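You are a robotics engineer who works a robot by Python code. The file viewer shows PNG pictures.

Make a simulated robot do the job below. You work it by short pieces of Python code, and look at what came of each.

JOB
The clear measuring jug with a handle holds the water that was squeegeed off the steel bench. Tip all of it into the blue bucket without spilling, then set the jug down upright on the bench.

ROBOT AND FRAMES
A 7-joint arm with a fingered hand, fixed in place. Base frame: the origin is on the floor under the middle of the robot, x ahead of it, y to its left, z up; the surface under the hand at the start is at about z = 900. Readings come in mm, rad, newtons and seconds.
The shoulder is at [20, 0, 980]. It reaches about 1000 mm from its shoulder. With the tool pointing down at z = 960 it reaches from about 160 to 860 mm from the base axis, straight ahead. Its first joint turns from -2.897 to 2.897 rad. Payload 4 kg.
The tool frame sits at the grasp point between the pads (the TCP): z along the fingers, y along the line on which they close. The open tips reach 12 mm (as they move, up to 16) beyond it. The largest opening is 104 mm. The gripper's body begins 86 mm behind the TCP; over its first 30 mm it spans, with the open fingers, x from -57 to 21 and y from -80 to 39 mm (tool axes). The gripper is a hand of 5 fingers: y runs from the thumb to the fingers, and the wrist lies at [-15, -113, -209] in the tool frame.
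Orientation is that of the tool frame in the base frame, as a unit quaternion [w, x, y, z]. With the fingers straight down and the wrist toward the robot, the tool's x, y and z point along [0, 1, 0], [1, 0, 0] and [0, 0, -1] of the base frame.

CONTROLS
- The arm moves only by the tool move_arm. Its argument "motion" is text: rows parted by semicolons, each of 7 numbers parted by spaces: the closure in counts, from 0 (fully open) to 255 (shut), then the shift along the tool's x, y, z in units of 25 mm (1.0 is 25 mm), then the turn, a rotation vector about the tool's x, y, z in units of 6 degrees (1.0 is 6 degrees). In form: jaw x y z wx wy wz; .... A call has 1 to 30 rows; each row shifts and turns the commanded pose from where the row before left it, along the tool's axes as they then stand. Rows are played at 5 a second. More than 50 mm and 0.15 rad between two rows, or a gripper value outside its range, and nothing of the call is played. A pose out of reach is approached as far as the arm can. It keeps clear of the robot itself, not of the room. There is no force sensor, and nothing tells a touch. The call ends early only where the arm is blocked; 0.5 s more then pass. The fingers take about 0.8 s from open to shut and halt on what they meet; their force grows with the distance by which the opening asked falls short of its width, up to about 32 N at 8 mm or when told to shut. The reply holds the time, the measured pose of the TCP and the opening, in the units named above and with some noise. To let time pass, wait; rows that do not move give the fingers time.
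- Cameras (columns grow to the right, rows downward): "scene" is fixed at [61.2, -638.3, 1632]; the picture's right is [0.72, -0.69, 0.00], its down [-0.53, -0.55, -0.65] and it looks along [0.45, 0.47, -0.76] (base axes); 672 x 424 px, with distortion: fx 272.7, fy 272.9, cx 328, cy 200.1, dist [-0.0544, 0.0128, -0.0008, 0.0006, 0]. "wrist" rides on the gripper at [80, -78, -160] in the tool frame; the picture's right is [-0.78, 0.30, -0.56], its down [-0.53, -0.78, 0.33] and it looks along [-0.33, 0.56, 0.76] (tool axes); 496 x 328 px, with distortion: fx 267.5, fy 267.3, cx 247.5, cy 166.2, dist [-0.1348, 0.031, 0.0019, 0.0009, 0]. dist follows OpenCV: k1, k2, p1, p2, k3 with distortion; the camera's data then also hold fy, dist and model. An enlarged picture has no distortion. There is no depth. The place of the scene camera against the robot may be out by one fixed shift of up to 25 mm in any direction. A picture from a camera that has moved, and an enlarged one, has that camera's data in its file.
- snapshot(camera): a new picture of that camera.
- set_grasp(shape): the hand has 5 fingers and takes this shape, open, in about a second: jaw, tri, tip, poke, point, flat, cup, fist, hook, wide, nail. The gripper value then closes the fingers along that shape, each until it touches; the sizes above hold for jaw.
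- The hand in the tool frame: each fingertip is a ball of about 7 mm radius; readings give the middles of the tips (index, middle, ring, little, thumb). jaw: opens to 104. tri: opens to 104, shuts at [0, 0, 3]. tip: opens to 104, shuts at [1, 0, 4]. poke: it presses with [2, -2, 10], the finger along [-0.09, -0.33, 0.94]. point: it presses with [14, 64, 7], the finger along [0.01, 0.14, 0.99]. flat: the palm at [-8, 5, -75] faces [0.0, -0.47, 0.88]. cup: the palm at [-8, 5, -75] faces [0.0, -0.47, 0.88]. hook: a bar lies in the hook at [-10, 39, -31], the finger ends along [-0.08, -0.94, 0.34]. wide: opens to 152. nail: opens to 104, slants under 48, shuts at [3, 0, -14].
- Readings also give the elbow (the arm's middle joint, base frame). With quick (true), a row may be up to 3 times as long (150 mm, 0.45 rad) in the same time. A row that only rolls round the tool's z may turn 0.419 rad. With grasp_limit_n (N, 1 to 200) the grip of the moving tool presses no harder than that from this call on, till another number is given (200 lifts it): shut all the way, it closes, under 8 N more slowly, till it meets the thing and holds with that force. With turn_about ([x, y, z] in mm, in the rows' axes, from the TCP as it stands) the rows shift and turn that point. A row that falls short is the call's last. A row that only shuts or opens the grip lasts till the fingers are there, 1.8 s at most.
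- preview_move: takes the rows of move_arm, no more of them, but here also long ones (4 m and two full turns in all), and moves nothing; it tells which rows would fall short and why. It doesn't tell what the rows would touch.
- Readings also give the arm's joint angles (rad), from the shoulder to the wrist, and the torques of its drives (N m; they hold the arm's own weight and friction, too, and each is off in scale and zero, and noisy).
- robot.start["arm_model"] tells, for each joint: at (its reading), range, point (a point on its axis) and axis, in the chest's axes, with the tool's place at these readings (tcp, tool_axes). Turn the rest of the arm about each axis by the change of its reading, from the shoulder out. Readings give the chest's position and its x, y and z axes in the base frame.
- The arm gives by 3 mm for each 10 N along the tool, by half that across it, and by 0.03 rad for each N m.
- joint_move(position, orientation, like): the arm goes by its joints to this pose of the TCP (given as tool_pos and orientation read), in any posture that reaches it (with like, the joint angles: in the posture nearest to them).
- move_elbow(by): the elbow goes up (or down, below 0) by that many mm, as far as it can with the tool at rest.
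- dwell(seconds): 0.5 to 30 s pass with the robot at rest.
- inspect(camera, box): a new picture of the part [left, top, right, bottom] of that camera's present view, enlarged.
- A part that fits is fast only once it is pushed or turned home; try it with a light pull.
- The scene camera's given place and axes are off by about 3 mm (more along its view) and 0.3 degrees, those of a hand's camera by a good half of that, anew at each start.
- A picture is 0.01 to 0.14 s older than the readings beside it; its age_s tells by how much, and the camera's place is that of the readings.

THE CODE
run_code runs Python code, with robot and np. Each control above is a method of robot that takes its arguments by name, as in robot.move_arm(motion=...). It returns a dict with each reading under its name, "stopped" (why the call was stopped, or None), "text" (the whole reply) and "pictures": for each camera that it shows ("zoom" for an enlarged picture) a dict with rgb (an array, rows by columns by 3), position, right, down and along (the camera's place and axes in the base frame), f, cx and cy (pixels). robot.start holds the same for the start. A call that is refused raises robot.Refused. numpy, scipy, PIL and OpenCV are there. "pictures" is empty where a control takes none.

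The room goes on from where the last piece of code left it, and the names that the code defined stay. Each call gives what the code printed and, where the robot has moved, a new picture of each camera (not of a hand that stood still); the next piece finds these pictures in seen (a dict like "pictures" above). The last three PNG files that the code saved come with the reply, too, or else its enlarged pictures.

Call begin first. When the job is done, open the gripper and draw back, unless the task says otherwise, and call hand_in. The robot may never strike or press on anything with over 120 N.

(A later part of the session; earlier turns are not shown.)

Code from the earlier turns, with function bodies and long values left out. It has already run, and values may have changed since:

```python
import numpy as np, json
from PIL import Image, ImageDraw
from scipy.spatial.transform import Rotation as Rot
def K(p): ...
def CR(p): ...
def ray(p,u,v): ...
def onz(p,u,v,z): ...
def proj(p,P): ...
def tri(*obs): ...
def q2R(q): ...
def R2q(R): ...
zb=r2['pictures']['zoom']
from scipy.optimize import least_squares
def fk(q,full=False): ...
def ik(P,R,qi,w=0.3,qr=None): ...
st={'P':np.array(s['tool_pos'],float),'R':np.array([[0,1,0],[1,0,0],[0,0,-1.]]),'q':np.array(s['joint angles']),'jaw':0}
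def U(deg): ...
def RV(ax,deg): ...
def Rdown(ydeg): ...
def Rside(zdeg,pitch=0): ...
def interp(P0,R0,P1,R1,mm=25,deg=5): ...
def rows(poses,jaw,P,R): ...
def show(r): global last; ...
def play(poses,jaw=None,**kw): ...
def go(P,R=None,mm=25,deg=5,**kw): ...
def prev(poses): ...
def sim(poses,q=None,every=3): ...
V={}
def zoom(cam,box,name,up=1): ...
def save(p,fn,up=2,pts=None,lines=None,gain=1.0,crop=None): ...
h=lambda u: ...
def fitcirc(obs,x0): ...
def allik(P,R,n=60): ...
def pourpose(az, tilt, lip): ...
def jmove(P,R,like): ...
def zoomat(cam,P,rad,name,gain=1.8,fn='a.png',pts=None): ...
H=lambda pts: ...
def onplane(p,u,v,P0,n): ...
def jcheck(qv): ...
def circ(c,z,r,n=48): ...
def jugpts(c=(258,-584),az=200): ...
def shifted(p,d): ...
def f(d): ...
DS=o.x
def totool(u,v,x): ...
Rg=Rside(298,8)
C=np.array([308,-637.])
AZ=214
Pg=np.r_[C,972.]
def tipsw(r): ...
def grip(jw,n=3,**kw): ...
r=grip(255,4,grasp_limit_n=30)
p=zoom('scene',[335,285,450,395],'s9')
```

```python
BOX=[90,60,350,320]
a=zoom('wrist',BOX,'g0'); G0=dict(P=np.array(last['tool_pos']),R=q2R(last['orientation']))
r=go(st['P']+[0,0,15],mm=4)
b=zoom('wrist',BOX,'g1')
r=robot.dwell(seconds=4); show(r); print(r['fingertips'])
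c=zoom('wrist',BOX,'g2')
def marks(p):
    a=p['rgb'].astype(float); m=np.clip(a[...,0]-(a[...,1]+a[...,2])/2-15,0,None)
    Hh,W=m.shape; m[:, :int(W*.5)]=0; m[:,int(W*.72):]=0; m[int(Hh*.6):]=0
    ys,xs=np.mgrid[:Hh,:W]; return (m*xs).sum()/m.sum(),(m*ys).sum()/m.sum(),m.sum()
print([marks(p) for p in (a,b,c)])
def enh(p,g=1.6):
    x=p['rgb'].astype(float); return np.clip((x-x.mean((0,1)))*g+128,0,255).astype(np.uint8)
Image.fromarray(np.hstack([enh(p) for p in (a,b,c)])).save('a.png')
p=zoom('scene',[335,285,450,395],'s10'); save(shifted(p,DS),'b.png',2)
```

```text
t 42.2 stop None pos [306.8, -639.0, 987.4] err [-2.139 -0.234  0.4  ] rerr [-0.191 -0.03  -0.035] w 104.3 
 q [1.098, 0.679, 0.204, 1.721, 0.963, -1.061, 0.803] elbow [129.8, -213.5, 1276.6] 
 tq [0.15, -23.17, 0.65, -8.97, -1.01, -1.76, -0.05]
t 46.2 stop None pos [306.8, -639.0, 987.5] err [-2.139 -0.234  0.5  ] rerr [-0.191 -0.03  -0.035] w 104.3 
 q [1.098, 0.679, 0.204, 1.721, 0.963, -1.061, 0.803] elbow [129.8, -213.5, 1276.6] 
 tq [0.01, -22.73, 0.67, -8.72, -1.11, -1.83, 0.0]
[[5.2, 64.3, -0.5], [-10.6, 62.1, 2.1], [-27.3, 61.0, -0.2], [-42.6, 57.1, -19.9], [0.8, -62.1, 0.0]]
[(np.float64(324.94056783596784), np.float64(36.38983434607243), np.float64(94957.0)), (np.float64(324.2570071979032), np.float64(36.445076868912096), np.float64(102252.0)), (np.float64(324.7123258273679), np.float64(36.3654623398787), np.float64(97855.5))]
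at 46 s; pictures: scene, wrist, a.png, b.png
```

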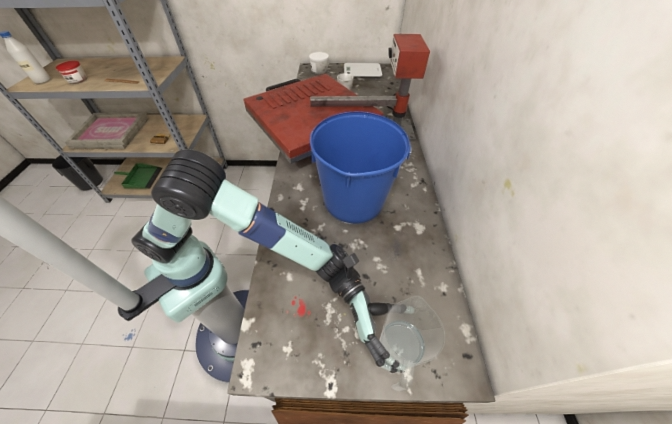

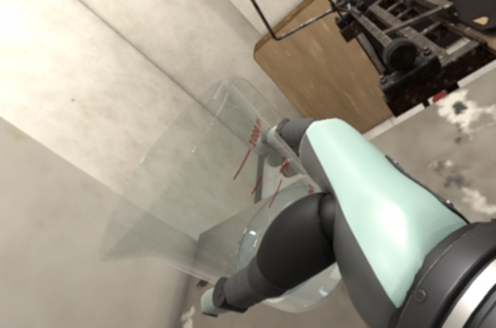

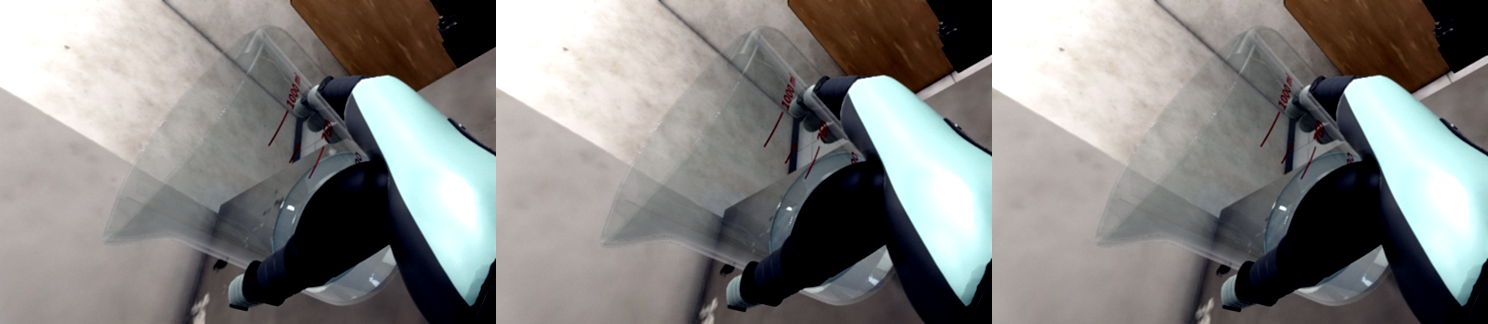

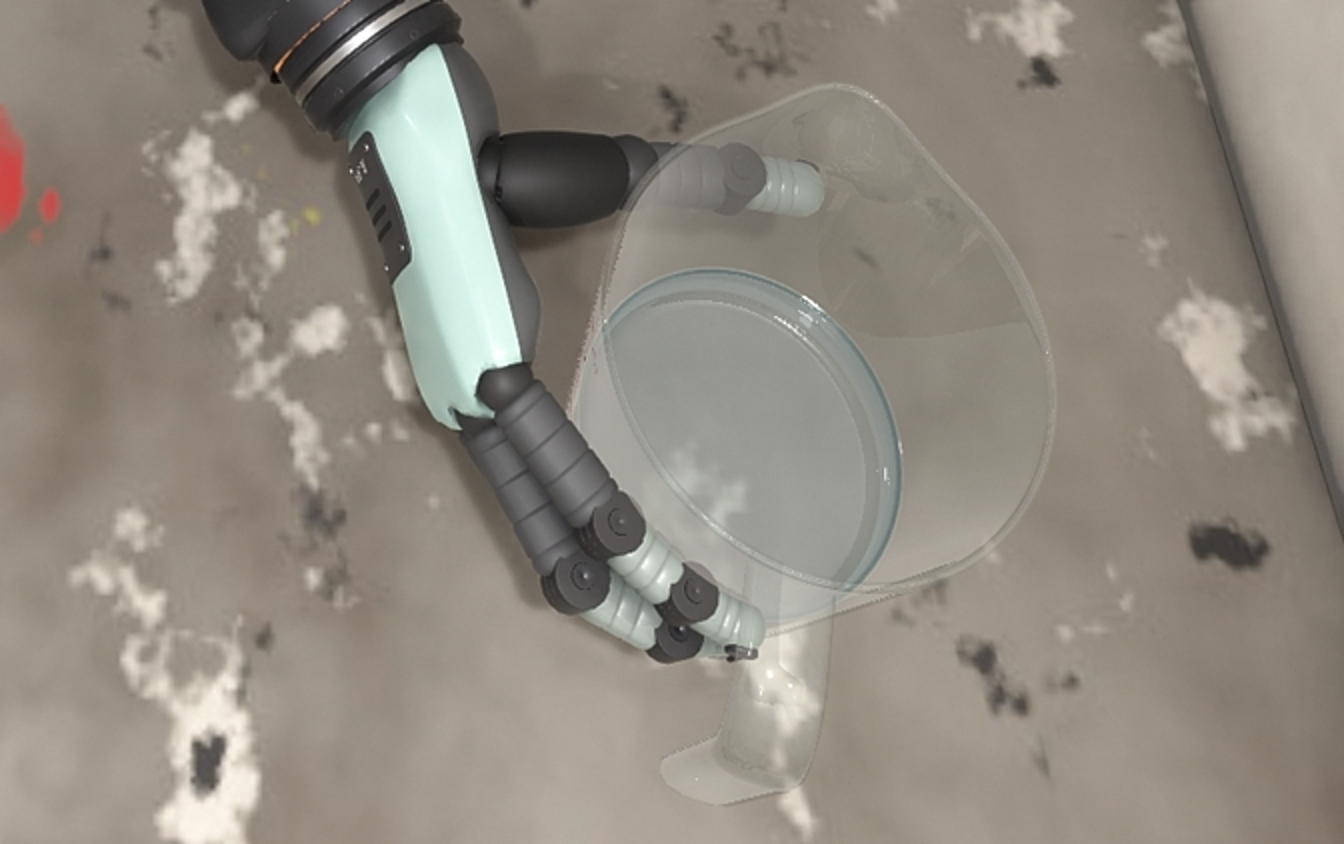

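```python
s10=shifted(V['s10'],DS); g2=V['g2']; Pm=np.array(last['tool_pos']); Rm=q2R(last['orientation'])
# local scene correction from fingertips
tw=tipsw(last); obs=[(s10,h(738),h(628)),(s10,h(797),h(187))]
for (p,u,v),T in zip(obs,(tw[0],tw[4])): print('tip offset',onz(p,u,v,T[2])-T)
sp=tri((s10,h(838),h(84)),(g2,1096-992,243)); print('spout',sp,Rm.T@(sp[0]-Pm))
X=np.array([onz(s10,h(u),h(v),1055)[:2] for u,v in [(650,180),(612,270),(606,340),(640,450),(720,540),(820,585),(920,585),(1000,535),(1050,440),(1050,340),(1020,260)]])
o=least_squares(lambda c:np.linalg.norm(X-c[:2],axis=1)-c[2],[300,-640,59]); print('rim',o.x)
he=onz(s10,h(690),h(785),946); print('handle end',he, np.degrees(np.arctan2(*(sp[0]-he)[1::-1])))
Bc=np.array([575,-238.]); 
save(shifted(zb,DS),'a.png',2,pts=np.vstack([circ(Bc,1162,139),circ(Bc,892,100)]))
save(V['b0'],'b.png',2,pts=np.vstack([circ(Bc,1162,139),circ(Bc,892,100)]))
```

```text
tip offset [-0.054 -6.422  0.   ]
tip offset [ 2.753 -6.304  0.   ]
spout (array([ 368.73 , -609.145, 1055.904]), [np.float64(0.4544809866315974), np.float64(0.454480986631701)]) [ 68.207 -68.623  -6.666]
rim [ 307.065 -647.796   60.741]
handle end [ 221.072 -692.214  946.   ] 29.361262893752304
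at 46 s; pictures: a.png, b.png
```

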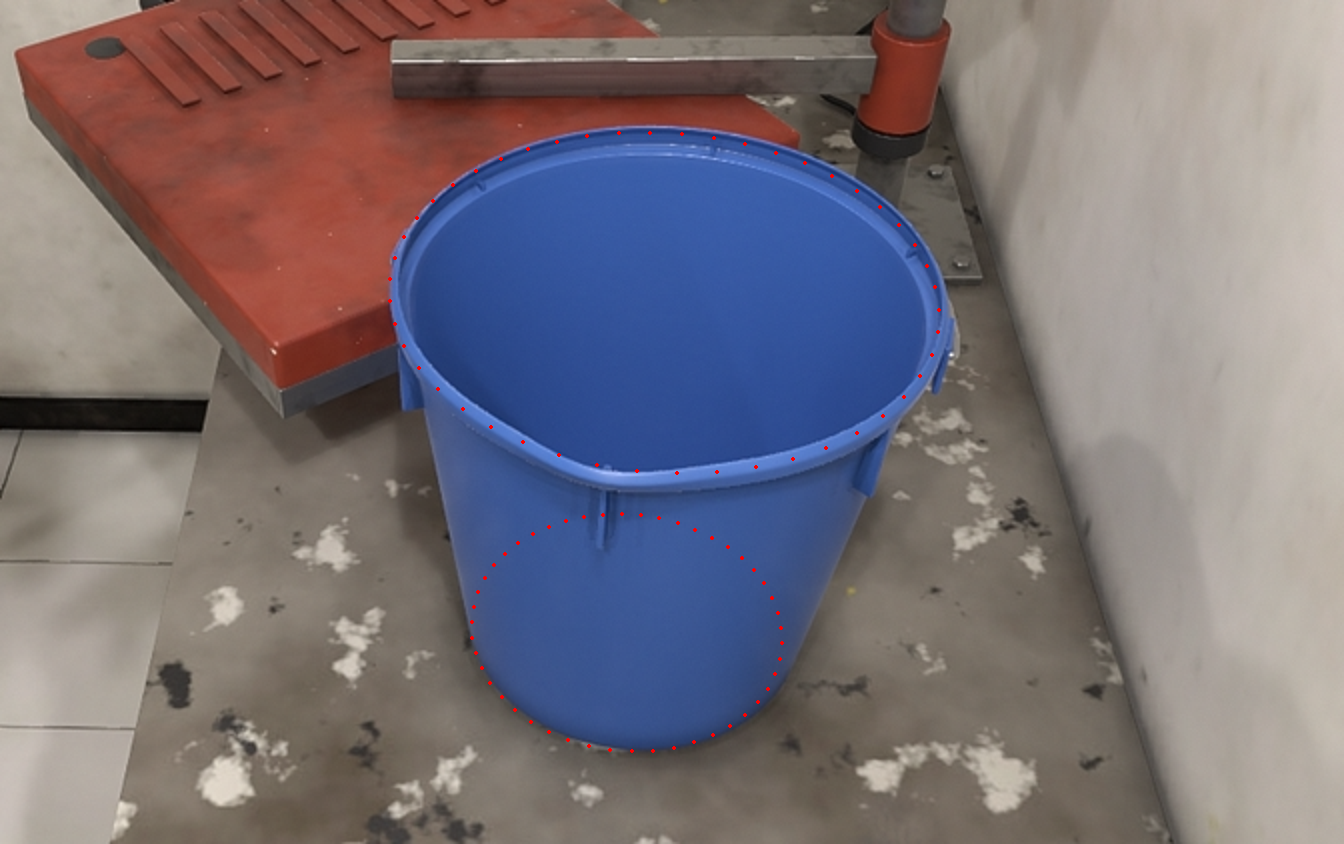

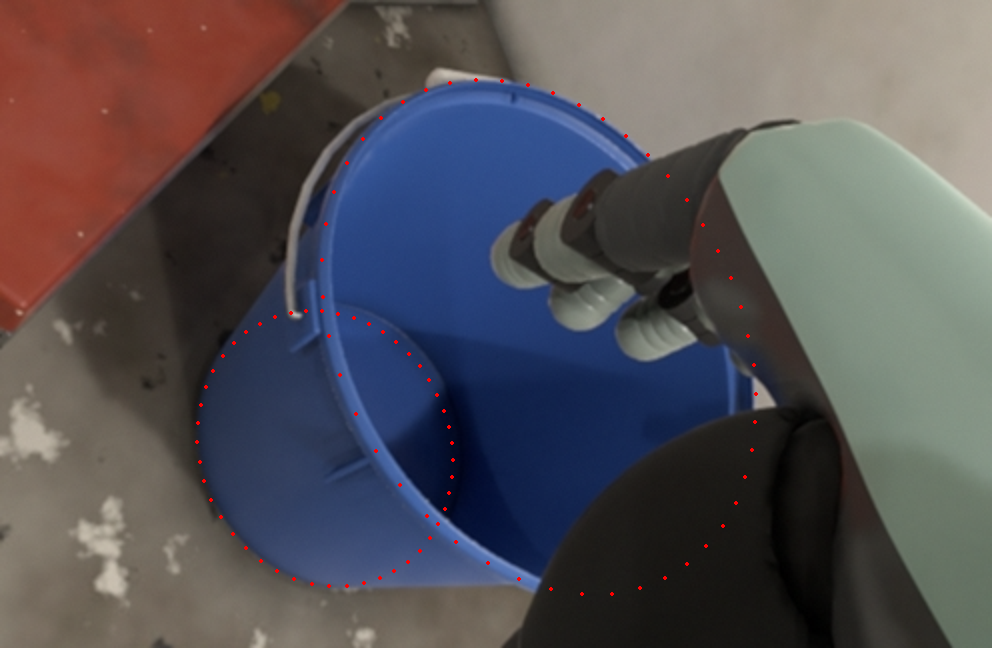

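```python
TCPg=np.array([306.8,-639,987.5]); LIP0=np.array([368,-607,1056.]); JC=np.array([306.5,-643.]); SAZ=30
def pose(az,tilt,lip):
    Rj=RV(U(az+90),tilt)@RV([0,0,1],az-SAZ)
    return np.array(lip)+Rj@(TCPg-LIP0),Rj@Rg
jw_=np.vstack([circ(JC,zz,rr,24) for zz,rr in ((906,50),(950,53),(1000,56),(1055,60))]+[[LIP0]]+[[np.r_[JC,zz]+100*U(SAZ+180)] for zz in (940,1000,1050)])
JT=(jw_-TCPg)@Rg; LIPT=Rg.T@(LIP0-TCPg)
SPH=[((0,-62,0),11),((0,-62,-22),12),((0,-45,-50),15),((0,-30,-70),22),((-15,-20,-100),42),((-15,-59,-137),48),((-15,-85,-172),52),((-15,-113,-209),66),((80,-78,-160),30),((-45,10,-75),20),((-43,57,-20),12)]
def dbucket(X):
    X=np.atleast_2d(X); r_=np.linalg.norm(X[:,:2]-Bc,axis=1); out=[]
    a=np.array([100,890.]);b=np.array([146,1166.]);Y=np.c_[r_,X[:,2]]
    t=np.clip((Y-a)@(b-a)/((b-a)@(b-a)),0,1); d=np.linalg.norm(Y-a-t[:,None]*(b-a),axis=1)
    d2=np.linalg.norm(Y-[128,1166],axis=1)
    return np.minimum(d,d2)
def clear(P,R,q):
    pts=fk(q,True)[2]; fa=[pts[3]+(pts[5]-pts[3])*t for t in np.linspace(0,1,8)]
    hs=[dbucket(P+R@np.array(c))[0]-r_ for c,r_ in SPH]
    return round(dbucket(P+JT@R.T).min()),round(min(hs)),int(np.argmin(hs)),round(dbucket(fa).min()-60)
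def lipat(az,f,t,z): return np.r_[Bc,z]+f*U(az)+t*U(az+90)
for az in (40,55):
    print('az',az); q=np.array([1.0,.3,.2,1.7,1,-1,.7])
    for tilt,f_,zz in ((0,-220,1330),(20,-120,1320),(40,-50,1290),(55,-15,1255),(65,-15,1240),(75,-15,1232),(90,-15,1228),(105,-15,1228),(120,-15,1232)):
        P,R=pose(az,tilt,lipat(az,f_,20,zz)); q,e=ik(P,R,q); print(tilt,P.round(),q.round(2),round(e,1),clear(P,R,q))
```

```text
az 40
0 [ 339. -406. 1262.] [ 0.86 -0.12  0.28  1.9   1.59 -0.96  0.1 ] 0.0 (97, 110, 7, 116)
20 [ 401. -354. 1279.] [ 0.74 -0.01  0.4   1.87  1.36 -1.26 -0.01] 0.0 (51, 65, 7, 71)
40 [ 448. -315. 1282.] [ 0.65  0.1   0.44  1.87  1.12 -1.45 -0.18] 0.0 (29, 34, 7, 40)
55 [ 475. -292. 1272.] [ 0.6   0.16  0.43  1.9   0.94 -1.54 -0.32] 0.0 (21, 13, 6, 26)
65 [ 479. -289. 1274.] [ 0.61  0.16  0.41  1.94  0.82 -1.52 -0.4 ] 0.0 (33, 10, 6, 26)
75 [ 484. -284. 1281.] [ 0.62  0.14  0.39  1.96  0.7  -1.48 -0.5 ] 0.0 (52, 13, 6, 28)
90 [ 496. -274. 1297.] [ 0.63  0.11  0.36  1.97  0.54 -1.38 -0.66] 0.0 (80, 20, 6, 33)
105 [ 512. -261. 1312.] [ 0.64  0.07  0.34  1.96  0.38 -1.24 -0.81] 0.0 (108, 15, 8, 40)
120 [ 530. -246. 1326.] [ 0.65  0.03  0.32  1.94  0.23 -1.07 -0.94] 0.0 (113, 13, 8, 50)
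az 55
0 [ 390. -462. 1262.] [ 0.96 -0.01  0.23  1.81  1.43 -0.56  0.16] 0.0 (97, 110, 7, 116)
20 [ 437. -395. 1279.] [ 0.86  0.    0.34  1.86  1.15 -0.87  0.14] 0.0 (51, 65, 7, 71)
40 [ 472. -345. 1282.] [ 0.78  0.06  0.39  1.91  0.91 -1.1   0.03] 0.0 (29, 34, 7, 40)
55 [ 493. -316. 1272.] [ 0.73  0.11  0.4   1.95  0.72 -1.24 -0.07] 0.0 (21, 13, 6, 26)
65 [ 495. -312. 1274.] [ 0.74  0.12  0.38  1.98  0.57 -1.26 -0.12] 0.0 (33, 10, 6, 26)
75 [ 499. -306. 1281.] [ 0.75  0.11  0.35  1.99  0.43 -1.26 -0.19] 0.0 (52, 13, 6, 28)
90 [ 508. -293. 1297.] [ 0.77  0.09  0.33  1.98  0.23 -1.22 -0.3 ] 0.0 (80, 20, 6, 33)
105 [ 520. -277. 1312.] [ 0.78  0.07  0.3   1.96  0.03 -1.15 -0.4 ] 0.0 (108, 15, 8, 40)
120 [ 533. -257. 1326.] [ 0.79  0.04  0.29  1.93 -0.17 -1.05 -0.48] 0.0 (113, 13, 8, 50)
at 46 s; pictures: none, as the robot has not moved
```

```python
def smooth(P0,R0,P1,R1,n):
    w=Rot.from_matrix(R0.T@R1).as_rotvec(); out=[]
    for k in range(1,n+1):
        t=k/n; u=0.5-0.5*np.cos(np.pi*t); out.append((P0+(np.array(P1)-P0)*u,R0@Rot.from_rotvec(w*u).as_matrix()))
    return out
PAZ=50
Pa,Ra=pose(PAZ,0,lipat(PAZ,-230,30,1345))
Pup=np.array([315,-605,1200.])
ps=smooth(st['P'],st['R'],Pup,Rg,24); ps2=smooth(Pup,Rg,Pa,Ra,26); print(Pa)
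q=st['q']
for P,R in (ps+ps2)[::5]:
    q,e=ik(P,R,q); print(P.round(),q.round(2),clear(P,R,q))
play(ps); r=play(ps2); print(r['fingertips'])
c=zoom('wrist',BOX,'g3'); Image.fromarray(np.hstack([enh(p) for p in (V['g2'],c)])).save('a.png')
```

```text
[ 357.613 -445.908 1276.5  ]
[ 309. -639.  988.] [ 1.1   0.68  0.21  1.72  0.97 -1.06  0.8 ] (290, 123, 7, 129)
[ 310. -634. 1018.] [ 1.1   0.61  0.21  1.73  1.01 -1.03  0.74] (280, 115, 7, 121)
[ 312. -624. 1080.] [ 1.1   0.49  0.23  1.71  1.12 -0.98  0.6 ] (262, 99, 7, 104)
[ 313. -613. 1147.] [ 1.11  0.38  0.26  1.67  1.25 -0.94  0.42] (256, 82, 7, 88)
[ 315. -606. 1192.] [ 1.11  0.32  0.27  1.62  1.34 -0.92  0.29] (256, 83, 7, 89)
[ 316. -603. 1201.] [ 1.11  0.31  0.28  1.61  1.36 -0.91  0.26] (252, 85, 7, 90)
[ 322. -578. 1213.] [ 1.11  0.24  0.29  1.67  1.37 -0.87  0.25] (229, 85, 7, 91)
[ 334. -535. 1234.] [ 1.1   0.13  0.31  1.74  1.4  -0.8   0.21] (189, 93, 7, 99)
[ 346. -488. 1256.] [ 1.09  0.01  0.32  1.8   1.46 -0.71  0.15] (146, 110, 7, 116)
[ 355. -455. 1272.] [ 1.07 -0.07  0.33  1.83  1.53 -0.65  0.09] (118, 126, 7, 132)
t 51.6 stop None pos [314.1, -603.9, 1198.6] err [-0.9  1.1 -1.4] rerr [-0.191 -0.03  -0.035] w 103.5 
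 q [1.094, 0.314, 0.253, 1.613, 1.354, -0.911, 0.271] elbow [71.0, -108.1, 1341.1] 
 tq [-0.04, -18.07, 0.33, -11.71, -1.39, -0.84, -0.03]
t 57.3 stop None pos [357.5, -446.3, 1276.3] err [-0.113 -0.392 -0.2  ] rerr [ 0.105 -0.043 -0.298] w 103.5 
 q [1.026, -0.094, 0.295, 1.838, 1.552, -0.646, 0.063] elbow [1.2, 28.8, 1358.7] 
 tq [-0.01, -10.18, 0.02, -12.33, -1.13, -0.4, -0.02]
[[5.2, 64.3, -0.5], [-10.6, 62.1, 2.1], [-27.3, 59.7, -0.2], [-42.6, 57.1, -19.9], [0.4, -61.9, 0.7]]
at 57 s; pictures: scene, wrist, a.png
```

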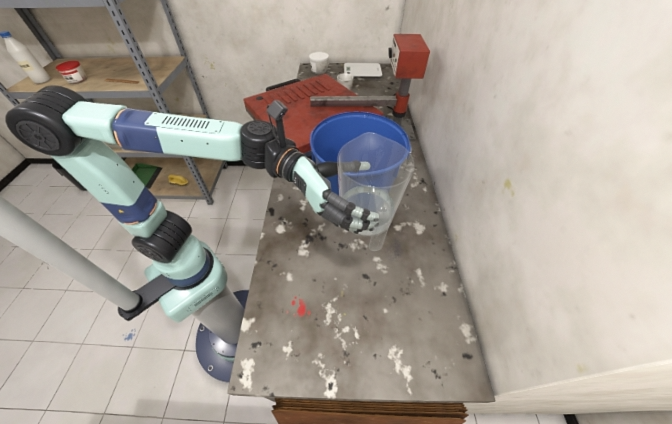

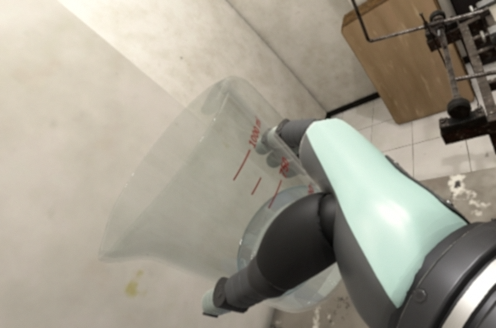

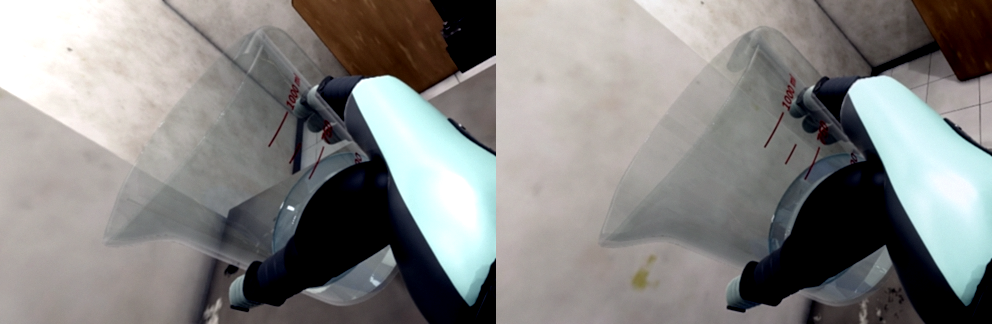

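```python
from scipy.interpolate import PchipInterpolator
KT=[0,20,40,55,65,75,90,105,125]
FF=PchipInterpolator(KT,[-230,-120,-45,-15,-15,-15,-15,-15,-15]); ZZ=PchipInterpolator(KT,[1345,1335,1305,1272,1256,1247,1242,1243,1249])
def pp(t): return pose(PAZ,t,lipat(PAZ,float(FF(t)),30,float(ZZ(t))))
q=st['q']
for t in range(0,126,10):
    P,R=pp(t); q,e=ik(P,R,q); print(t,P.round(),q.round(2),clear(P,R,q))
prev([pp(t) for t in np.linspace(0,125,26)[1:]])
ts=50*(0.5-0.5*np.cos(np.pi*np.arange(1,31)/30))
r=play([pp(t) for t in ts]); print(r['fingertips'])
c=zoom('wrist',BOX,'g4'); Image.fromarray(np.hstack([enh(p) for p in (V['g3'],c)])).save('a.png')
def held(r): return np.array(r['tool_pos'])+JT@q2R(r['orientation']).T
lip=np.array(r['tool_pos'])+q2R(r['orientation'])@LIPT; print('lip',lip)
p=zoom('scene',[250,70,440,230],'s11'); save(shifted(p,DS),'b.png',2,pts=np.vstack([held(r)[72:],circ(Bc,1163,139),[[lip[0],lip[1],z] for z in np.arange(1163,lip[2],10)]]))
```

```text
0 [ 358. -446. 1276.] [ 1.03 -0.09  0.29  1.84  1.54 -0.64  0.07] (111, 130, 7, 136)
10 [ 389. -408. 1286.] [ 0.97 -0.08  0.38  1.86  1.4  -0.81  0.07] (80, 103, 7, 109)
20 [ 416. -376. 1294.] [ 0.92 -0.05  0.45  1.87  1.28 -0.97  0.03] (59, 82, 7, 88)
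30 [ 439. -348. 1298.] [ 0.88 -0.02  0.5   1.88  1.15 -1.1  -0.03] (47, 64, 7, 70)
40 [ 459. -326. 1297.] [ 0.84  0.03  0.53  1.9   1.03 -1.2  -0.09] (40, 49, 7, 55)
50 [ 475. -306. 1291.] [ 0.81  0.07  0.54  1.92  0.9  -1.28 -0.16] (37, 36, 6, 43)
60 [ 480. -300. 1289.] [ 0.81  0.08  0.52  1.96  0.76 -1.31 -0.22] (42, 28, 6, 38)
70 [ 484. -296. 1292.] [ 0.83  0.08  0.5   1.98  0.62 -1.3  -0.29] (57, 27, 6, 39)
80 [ 489. -289. 1301.] [ 0.84  0.06  0.48  1.99  0.49 -1.27 -0.36] (77, 30, 6, 41)
90 [ 496. -281. 1311.] [ 0.85  0.05  0.47  1.99  0.36 -1.22 -0.44] (94, 36, 6, 45)
100 [ 505. -271. 1322.] [ 0.87  0.02  0.45  1.98  0.23 -1.16 -0.51] (113, 35, 8, 50)
110 [ 514. -260. 1332.] [ 0.88  0.    0.44  1.96  0.1  -1.08 -0.57] (118, 32, 8, 57)
120 [ 524. -247. 1341.] [ 0.89 -0.02  0.43  1.94 -0.03 -1.   -0.62] (119, 31, 8, 65)
every row is in reach
fingertips at the last pose, as now bent (base frame): [[554.0, -208.0, 1394.0], [545.0, -219.0, 1402.0], [532.0, -228.0, 1409.0], [508.0, -223.0, 1413.0], [508.0, -269.0, 1294.0]]
t 63.5 stop None pos [475.3, -306.9, 1290.4] err [ 0.537 -0.606 -1.056] rerr [ 0.262 -0.06   0.041] w 103.9 
 q [0.796, 0.063, 0.524, 1.923, 0.904, -1.279, -0.166] elbow [37.4, -18.0, 1363.3] 
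 tq [-0.42, -11.19, 0.53, -10.61, -1.48, -1.38, -0.03]
[[6.2, 63.3, -1.2], [-10.6, 62.1, 2.1], [-27.6, 59.8, 0.2], [-42.6, 57.1, -19.9], [1.1, -63.6, 0.5]]
lip [ 539.708 -234.497 1281.971]
at 63 s; pictures: scene, wrist, a.png, b.png
```

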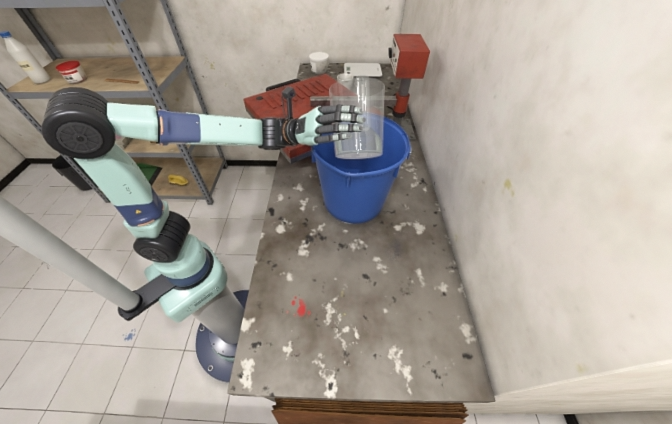

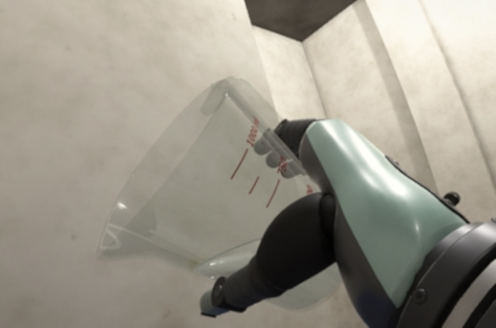

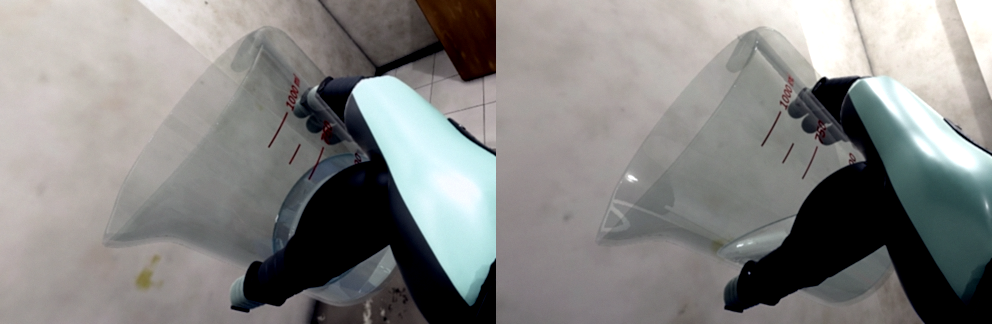

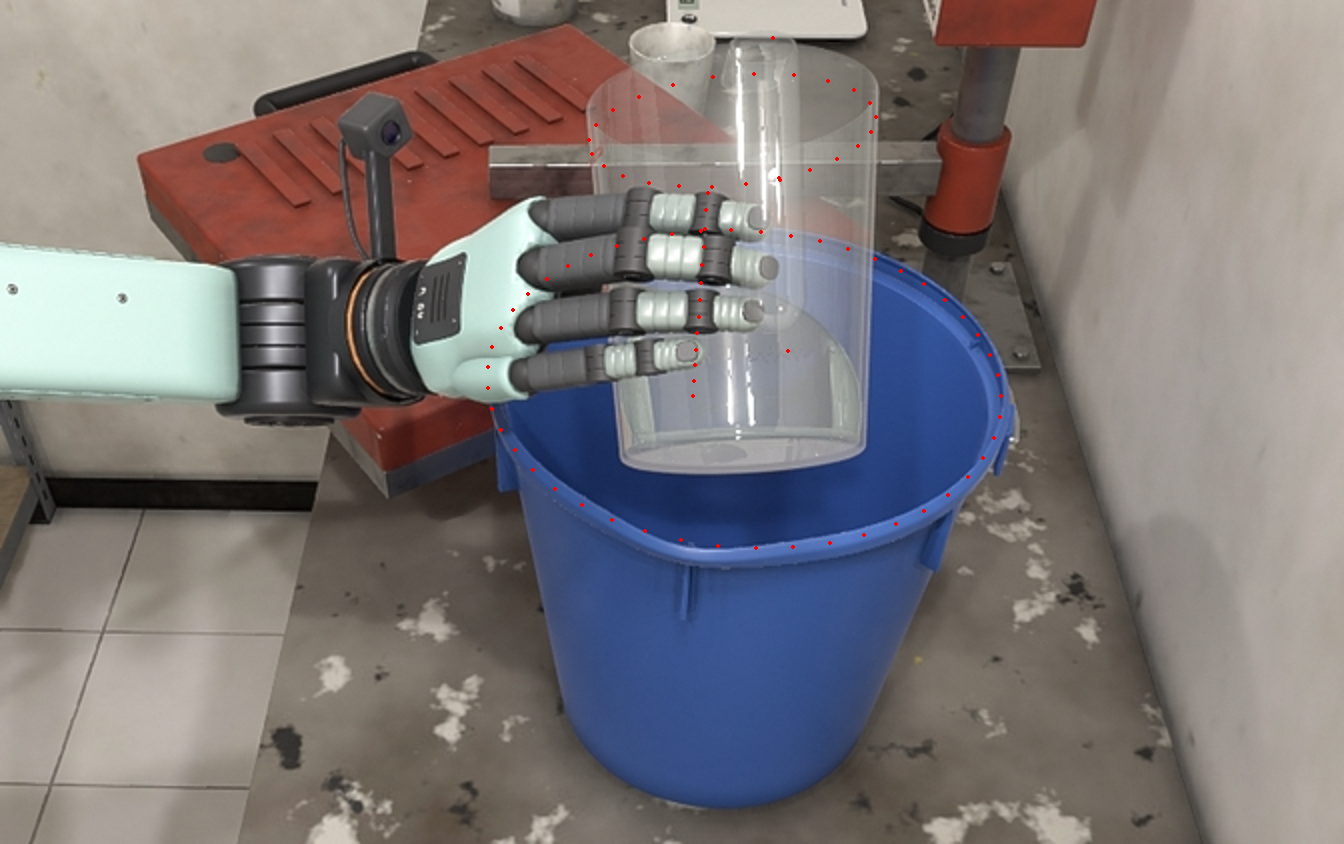

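```python
r=play([pp(t) for t in np.linspace(50,60,9)[1:]])
c0=zoom('wrist',BOX,'g5')
r=play([pp(t) for t in np.linspace(60,88,31)[1:]])
c1=zoom('wrist',BOX,'g6'); p=zoom('scene',[250,70,440,230],'s12'); save(p,'b.png',2)
r=play([pp(t) for t in np.linspace(88,95,8)[1:]]); print(r['fingertips'])
c2=zoom('wrist',BOX,'g7')
Image.fromarray(np.hstack([enh(p) for p in (c0,c1,c2)])).save('a.png')
```

```text
t 65.4 stop None pos [480.2, -300.2, 1290.1] err [0.343 0.024 1.445] rerr [ 0.184 -0.026 -0.185] w 103.9 
 q [0.794, 0.079, 0.506, 1.96, 0.761, -1.309, -0.222] elbow [41.8, -22.8, 1360.9] 
 tq [0.41, -12.14, -0.01, -10.33, -1.29, -1.36, -0.03]
t 71.9 stop None pos [493.8, -283.1, 1308.9] err [-0.813 -0.462  0.205] rerr [ 0.247 -0.034 -0.268] w 103.9 
 q [0.815, 0.049, 0.438, 1.991, 0.393, -1.23, -0.426] elbow [32.4, -14.4, 1359.7] 
 tq [-0.07, -10.09, 0.2, -9.85, -0.58, -1.27, -0.03]
t 75.0 stop None pos [500.7, -276.1, 1318.0] err [ 0.533 -0.081  1.15 ] rerr [ 0.499 -0.077 -0.22 ] w 103.9 
 q [0.82, 0.035, 0.424, 1.984, 0.307, -1.189, -0.476] elbow [26.5, -9.0, 1362.4] 
 tq [-0.31, -9.48, 0.41, -10.46, -0.28, -1.27, -0.04]
[[6.2, 63.3, -1.2], [-10.6, 62.1, 2.1], [-27.6, 59.8, 0.2], [-42.6, 57.1, -19.9], [0.6, -61.9, -0.2]]
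at 75 s; pictures: scene, wrist, b.png, a.png
```

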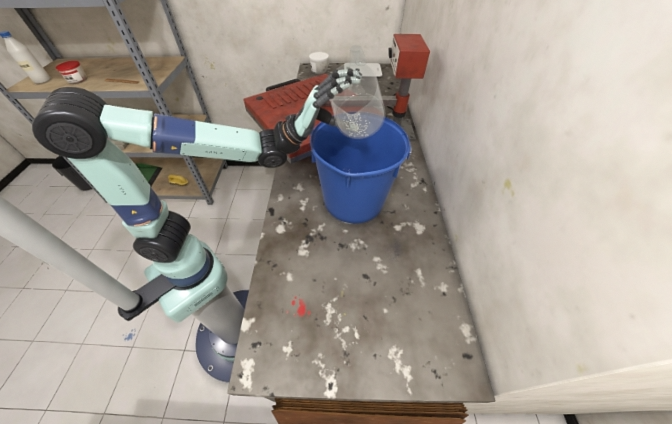

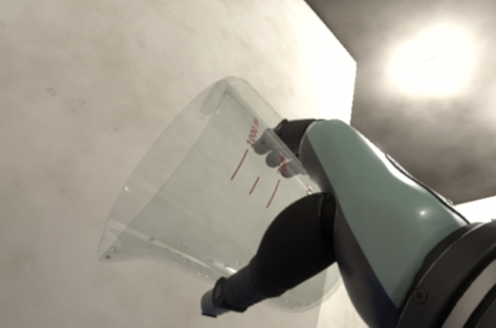

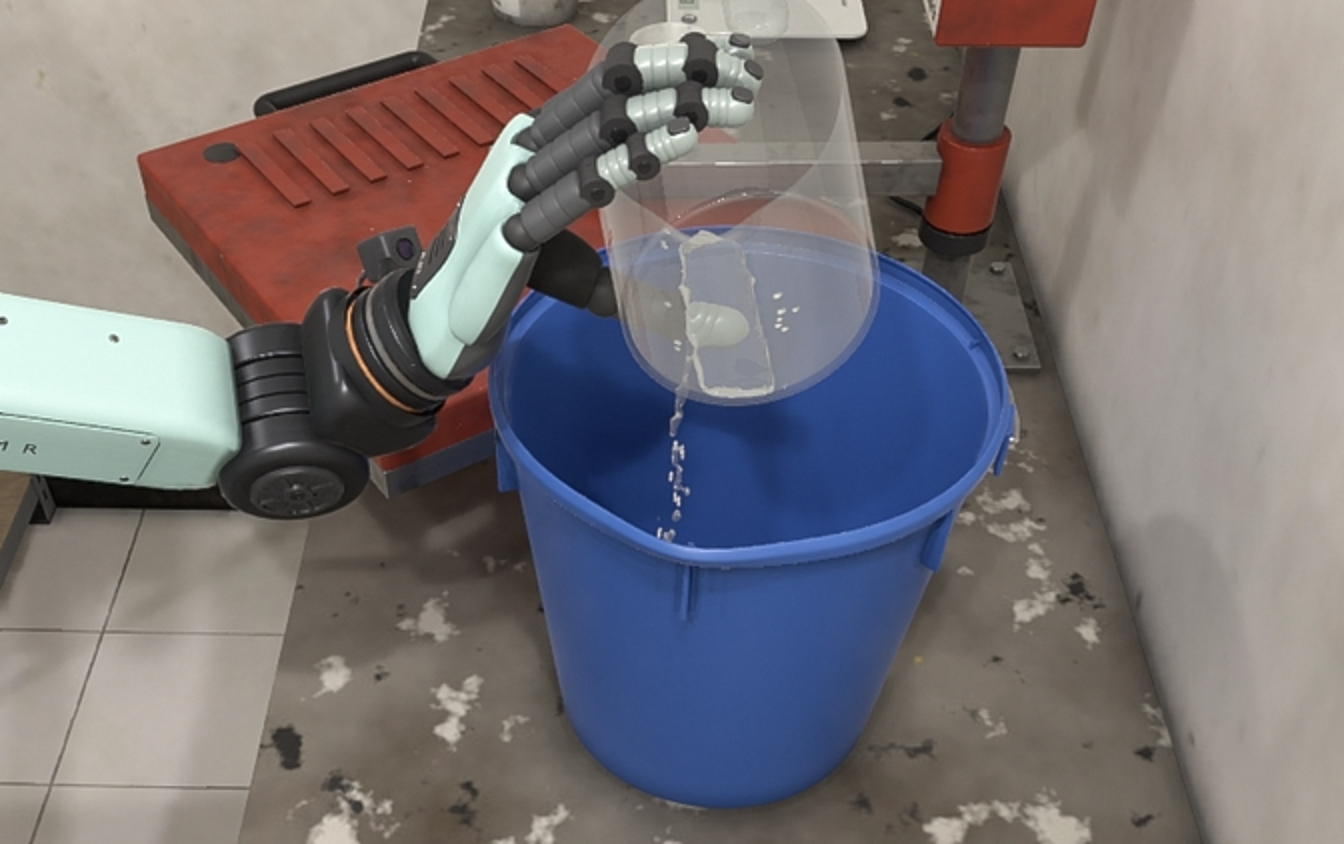

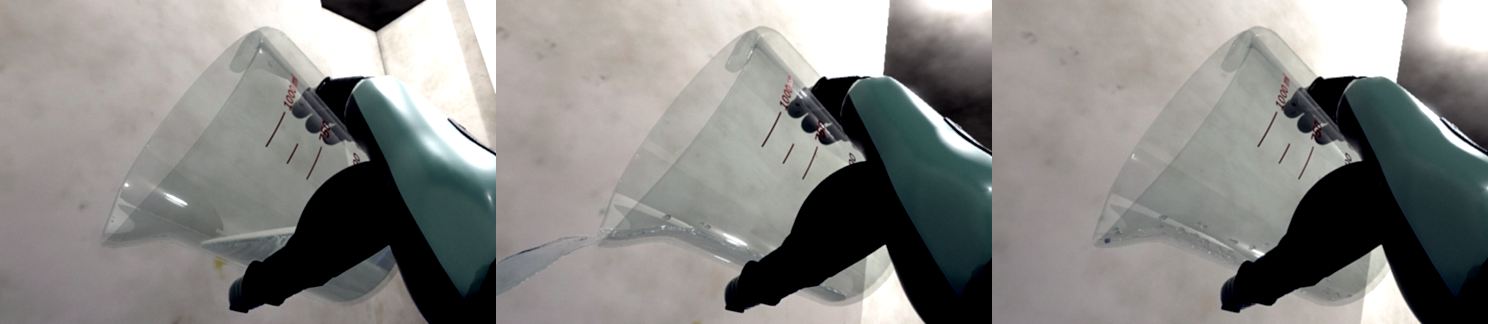

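```python
r=play([pp(t) for t in np.linspace(95,125,21)[1:]])
c0=zoom('wrist',[90,150,290,300],'g8')
r=robot.dwell(seconds=8)
c1=zoom('wrist',[90,150,290,300],'g9')
Image.fromarray(np.hstack([enh(p,2) for p in (c0,c1)])).save('a.png')
p=zoom('scene',[290,40,420,170],'s13'); save(p,'b.png',2)
```

```text
t 80.2 stop None pos [530.0, -241.3, 1345.2] err [ 0.463 -0.282  0.388] rerr [ 0.054 -0.202  0.004] w 103.9 
 q [0.838, -0.026, 0.38, 1.923, -0.086, -0.955, -0.648] elbow [11.5, 6.1, 1360.7] 
 tq [0.39, -9.53, -0.25, -10.74, 0.14, -1.42, 0.03]
at 88 s; pictures: scene, wrist, a.png, b.png
```

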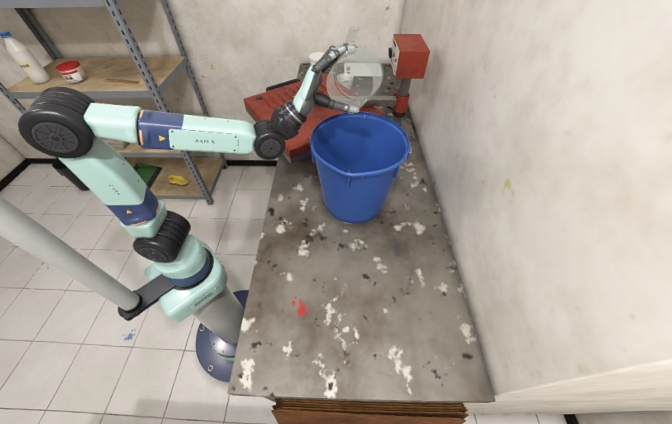

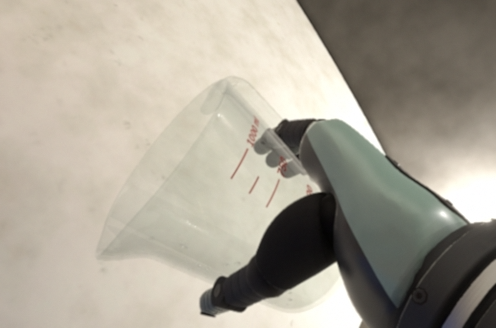

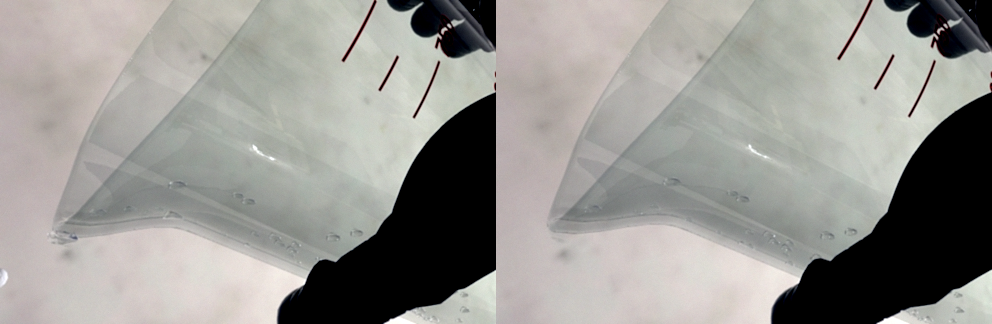

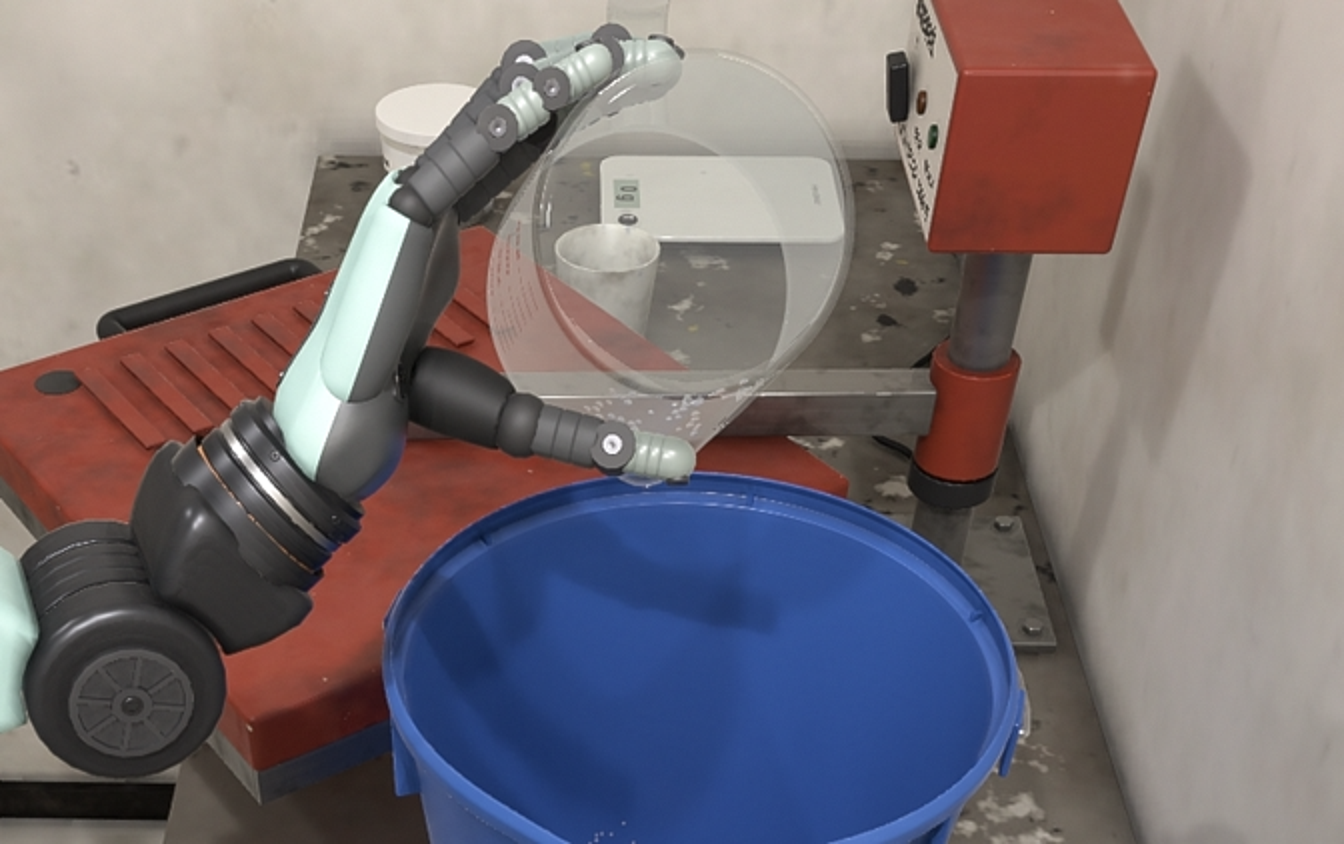

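```python
robot.dwell(seconds=5)
play([pp(t) for t in 125-75*(0.5-0.5*np.cos(np.pi*np.arange(1,29)/28))])
play([pp(t) for t in 50-50*(0.5-0.5*np.cos(np.pi*np.arange(1,25)/24))])
Rz=RV([0,0,1],-8); Rset=Rz@Rg
Pset=np.r_[np.array([258,-584.])+(Rz@np.r_[TCPg[:2]-JC,0])[:2],972.]
ps=smooth(st['P'],st['R'],Pset+[0,0,230],Rset,20); ps2=smooth(Pset+[0,0,230],Rset,Pset+[0,0,25],Rset,20)
q=st['q']
for P,R in (ps+ps2)[::4]:
    q,e=ik(P,R,q); print(P.round(),q.round(2),clear(P,R,q))
play(ps); r=play(ps2)
c=zoom('wrist',BOX,'g10'); Image.fromarray(np.hstack([enh(p) for p in (V['g0'],c)])).save('a.png')
p=zoom('scene',[310,265,440,395],'s14'); save(shifted(p,DS),'b.png',2,pts=held(r))
```

```text
t 99.1 stop None pos [474.5, -305.7, 1292.3] err [-0.263  0.594  0.844] rerr [-0.018  0.027 -0.036] w 103.6 
 q [0.881, 0.07, 0.614, 1.923, 0.894, -1.29, -0.168] elbow [35.1, -23.4, 1358.4] 
 tq [0.45, -10.46, 0.2, -9.86, -1.03, -0.88, 0.03]
t 104.5 stop None pos [356.9, -445.8, 1276.1] err [-0.713  0.108 -0.4  ] rerr [-0.086 -0.154  0.068] w 103.6 
 q [1.058, -0.096, 0.321, 1.841, 1.546, -0.635, 0.068] elbow [2.5, 31.1, 1356.3] 
 tq [-0.3, -8.19, 0.05, -10.68, -0.97, -0.37, -0.06]
[ 357. -447. 1276.] [ 1.06 -0.09  0.32  1.84  1.55 -0.64  0.07] (112, 130, 7, 136)
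[ 343. -466. 1266.] [ 1.07 -0.06  0.32  1.84  1.51 -0.7   0.11] (132, 122, 7, 128)
[ 316. -502. 1245.] [ 1.08  0.02  0.3   1.82  1.46 -0.81  0.18] (177, 108, 7, 114)
[ 286. -543. 1222.] [ 1.09  0.13  0.27  1.77  1.43 -0.92  0.24] (226, 98, 7, 104)
[ 264. -573. 1206.] [ 1.1   0.21  0.25  1.72  1.42 -1.    0.26] (262, 96, 7, 102)
[ 259. -580. 1201.] [ 1.1   0.23  0.24  1.71  1.42 -1.02  0.27] (270, 97, 7, 102)
[ 259. -580. 1172.] [ 1.1   0.26  0.23  1.75  1.37 -1.03  0.36] (268, 90, 7, 96)
[ 259. -580. 1116.] [ 1.09  0.34  0.23  1.83  1.28 -1.07  0.52] (261, 93, 7, 99)
[ 259. -580. 1053.] [ 1.08  0.44  0.21  1.88  1.18 -1.13  0.69] (264, 103, 7, 109)
[ 259. -580. 1008.] [ 1.07  0.53  0.21  1.9   1.12 -1.18  0.79] (271, 111, 7, 116)
t 108.9 stop None pos [258.8, -579.3, 1201.5] err [-0.054  0.781 -0.5  ] rerr [ 0.101 -0.047 -0.089] w 103.6 
 q [1.133, 0.23, 0.274, 1.709, 1.419, -1.028, 0.269] elbow [57.9, -81.2, 1351.7] 
 tq [-0.46, -14.61, 0.24, -10.26, -1.22, -0.71, -0.12]
t 113.2 stop None pos [257.3, -580.0, 995.8] err [-1.554  0.081 -1.2  ] rerr [ 0.212 -0.02  -0.203] w 103.5 
 q [1.082, 0.559, 0.225, 1.904, 1.11, -1.201, 0.813] elbow [115.4, -175.9, 1300.3] 
 tq [-0.19, -18.03, 0.33, -7.05, -0.98, -1.56, -0.04]
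at 113 s; pictures: scene, wrist, a.png, b.png
```

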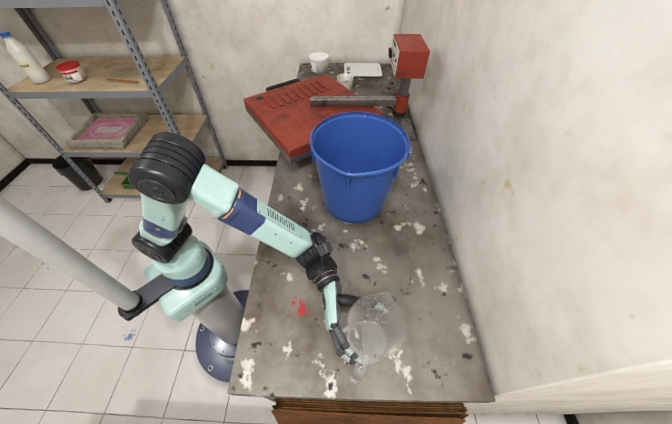

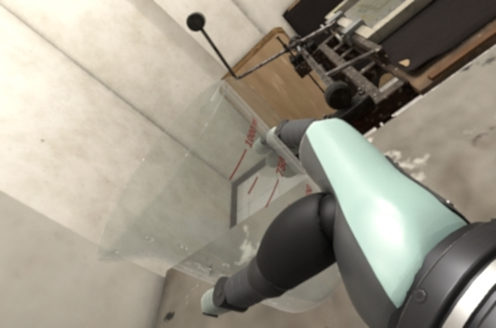

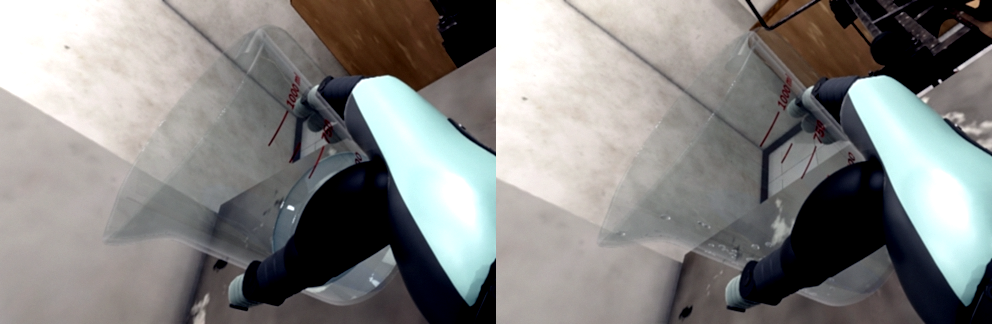

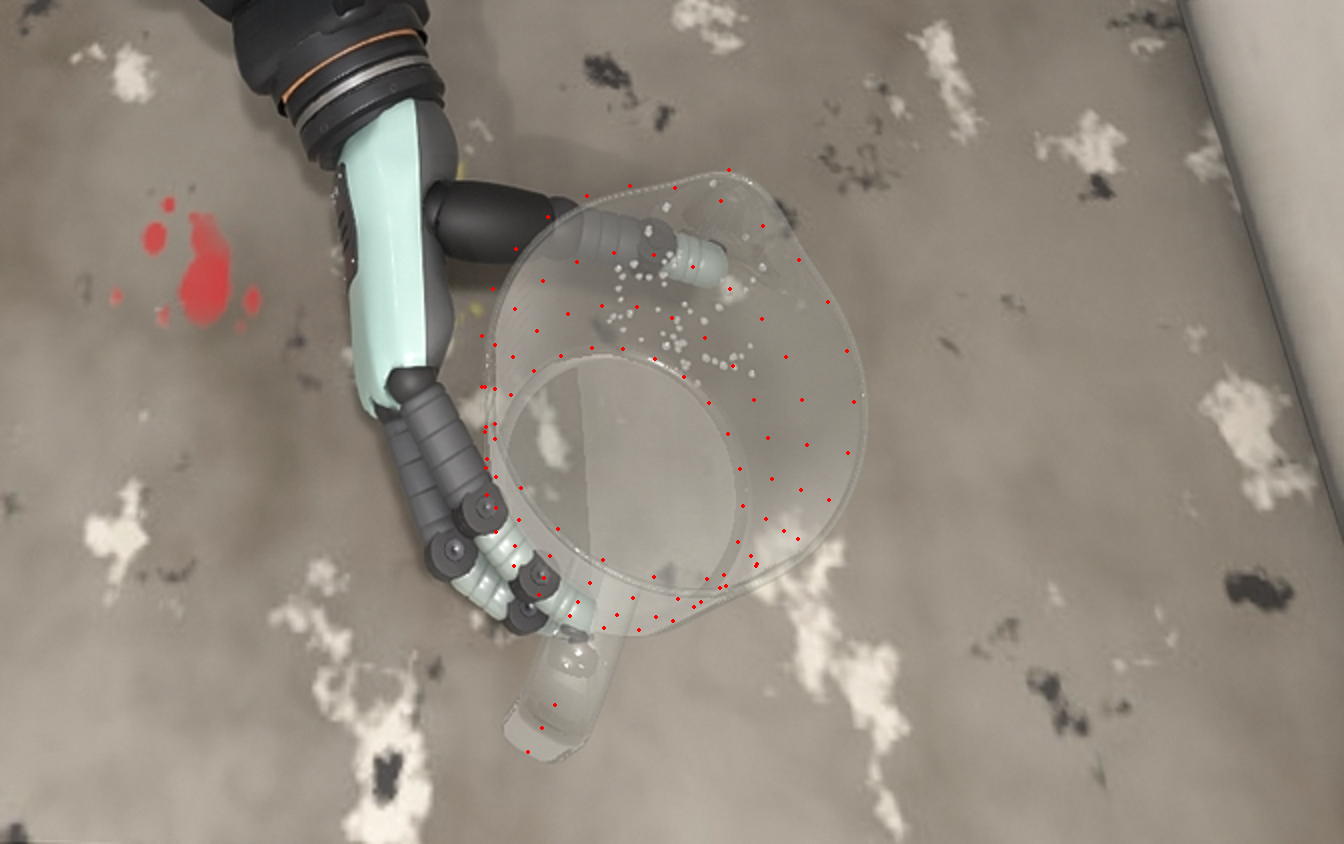

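```python
r=play(smooth(st['P'],st['R'],Pset+[0,0,1],Rset,12))
r=go(Pset+[0,0,-1.5],mm=1)
a=zoom('wrist',BOX,'g11')
for jw in (75,60,48): r=grip(jw,3)
show(r)
c=zoom('wrist',BOX,'g12'); Image.fromarray(np.hstack([enh(p) for p in (a,c)])).save('a.png')
p=zoom('scene',[310,265,440,395],'s15'); save(shifted(p,DS),'b.png',2,pts=jugpts((258,-584),202))
```

```text
t 115.7 stop None pos [257.1, -579.8, 971.3] err [-1.754  0.281 -1.7  ] rerr [ 0.212 -0.02  -0.203] w 103.4 
 q [1.073, 0.613, 0.213, 1.906, 1.084, -1.225, 0.867] elbow [125.7, -193.4, 1290.3] 
 tq [-0.52, -18.36, 0.25, -6.34, -0.85, -1.44, -0.04]
t 116.5 stop None pos [257.2, -578.9, 969.7] err [-1.654  1.181 -0.8  ] rerr [-0.032  0.045 -0.08 ] w 103.4 
 q [1.072, 0.616, 0.211, 1.906, 1.082, -1.23, 0.871] elbow [124.3, -194.4, 1291.9] 
 tq [0.06, -15.83, 0.0, -4.97, -0.36, -0.56, -0.08]
75 111.3 [[6.1, 64.9, -0.7], [-10.9, 63.7, 2.2], [-26.6, 60.6, -0.5], [-43.6, 55.7, -19.3], [0.7, -60.8, 0.1]] None
60 115.6 [[5.7, 67.7, -3.0], [-10.6, 63.8, 1.0], [-28.0, 63.6, -1.4], [-42.9, 58.6, -20.6], [1.1, -63.9, -0.6]] None
48 122.7 [[6.6, 68.7, -3.2], [-11.0, 69.1, -2.6], [-28.3, 69.9, -5.1], [-42.5, 66.3, -25.9], [0.1, -68.6, -3.5]] None
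t 119.8 stop None pos [258.0, -580.2, 970.6] err [-0.854 -0.119  0.1  ] rerr [ 0.101 -0.047 -0.089] w 122.7 
 q [1.072, 0.618, 0.211, 1.906, 1.082, -1.227, 0.873] elbow [124.3, -194.4, 1291.9] 
 tq [0.01, -18.16, 0.57, -6.14, -0.71, -1.2, -0.12]
at 120 s; pictures: scene, wrist, a.png, b.png
```

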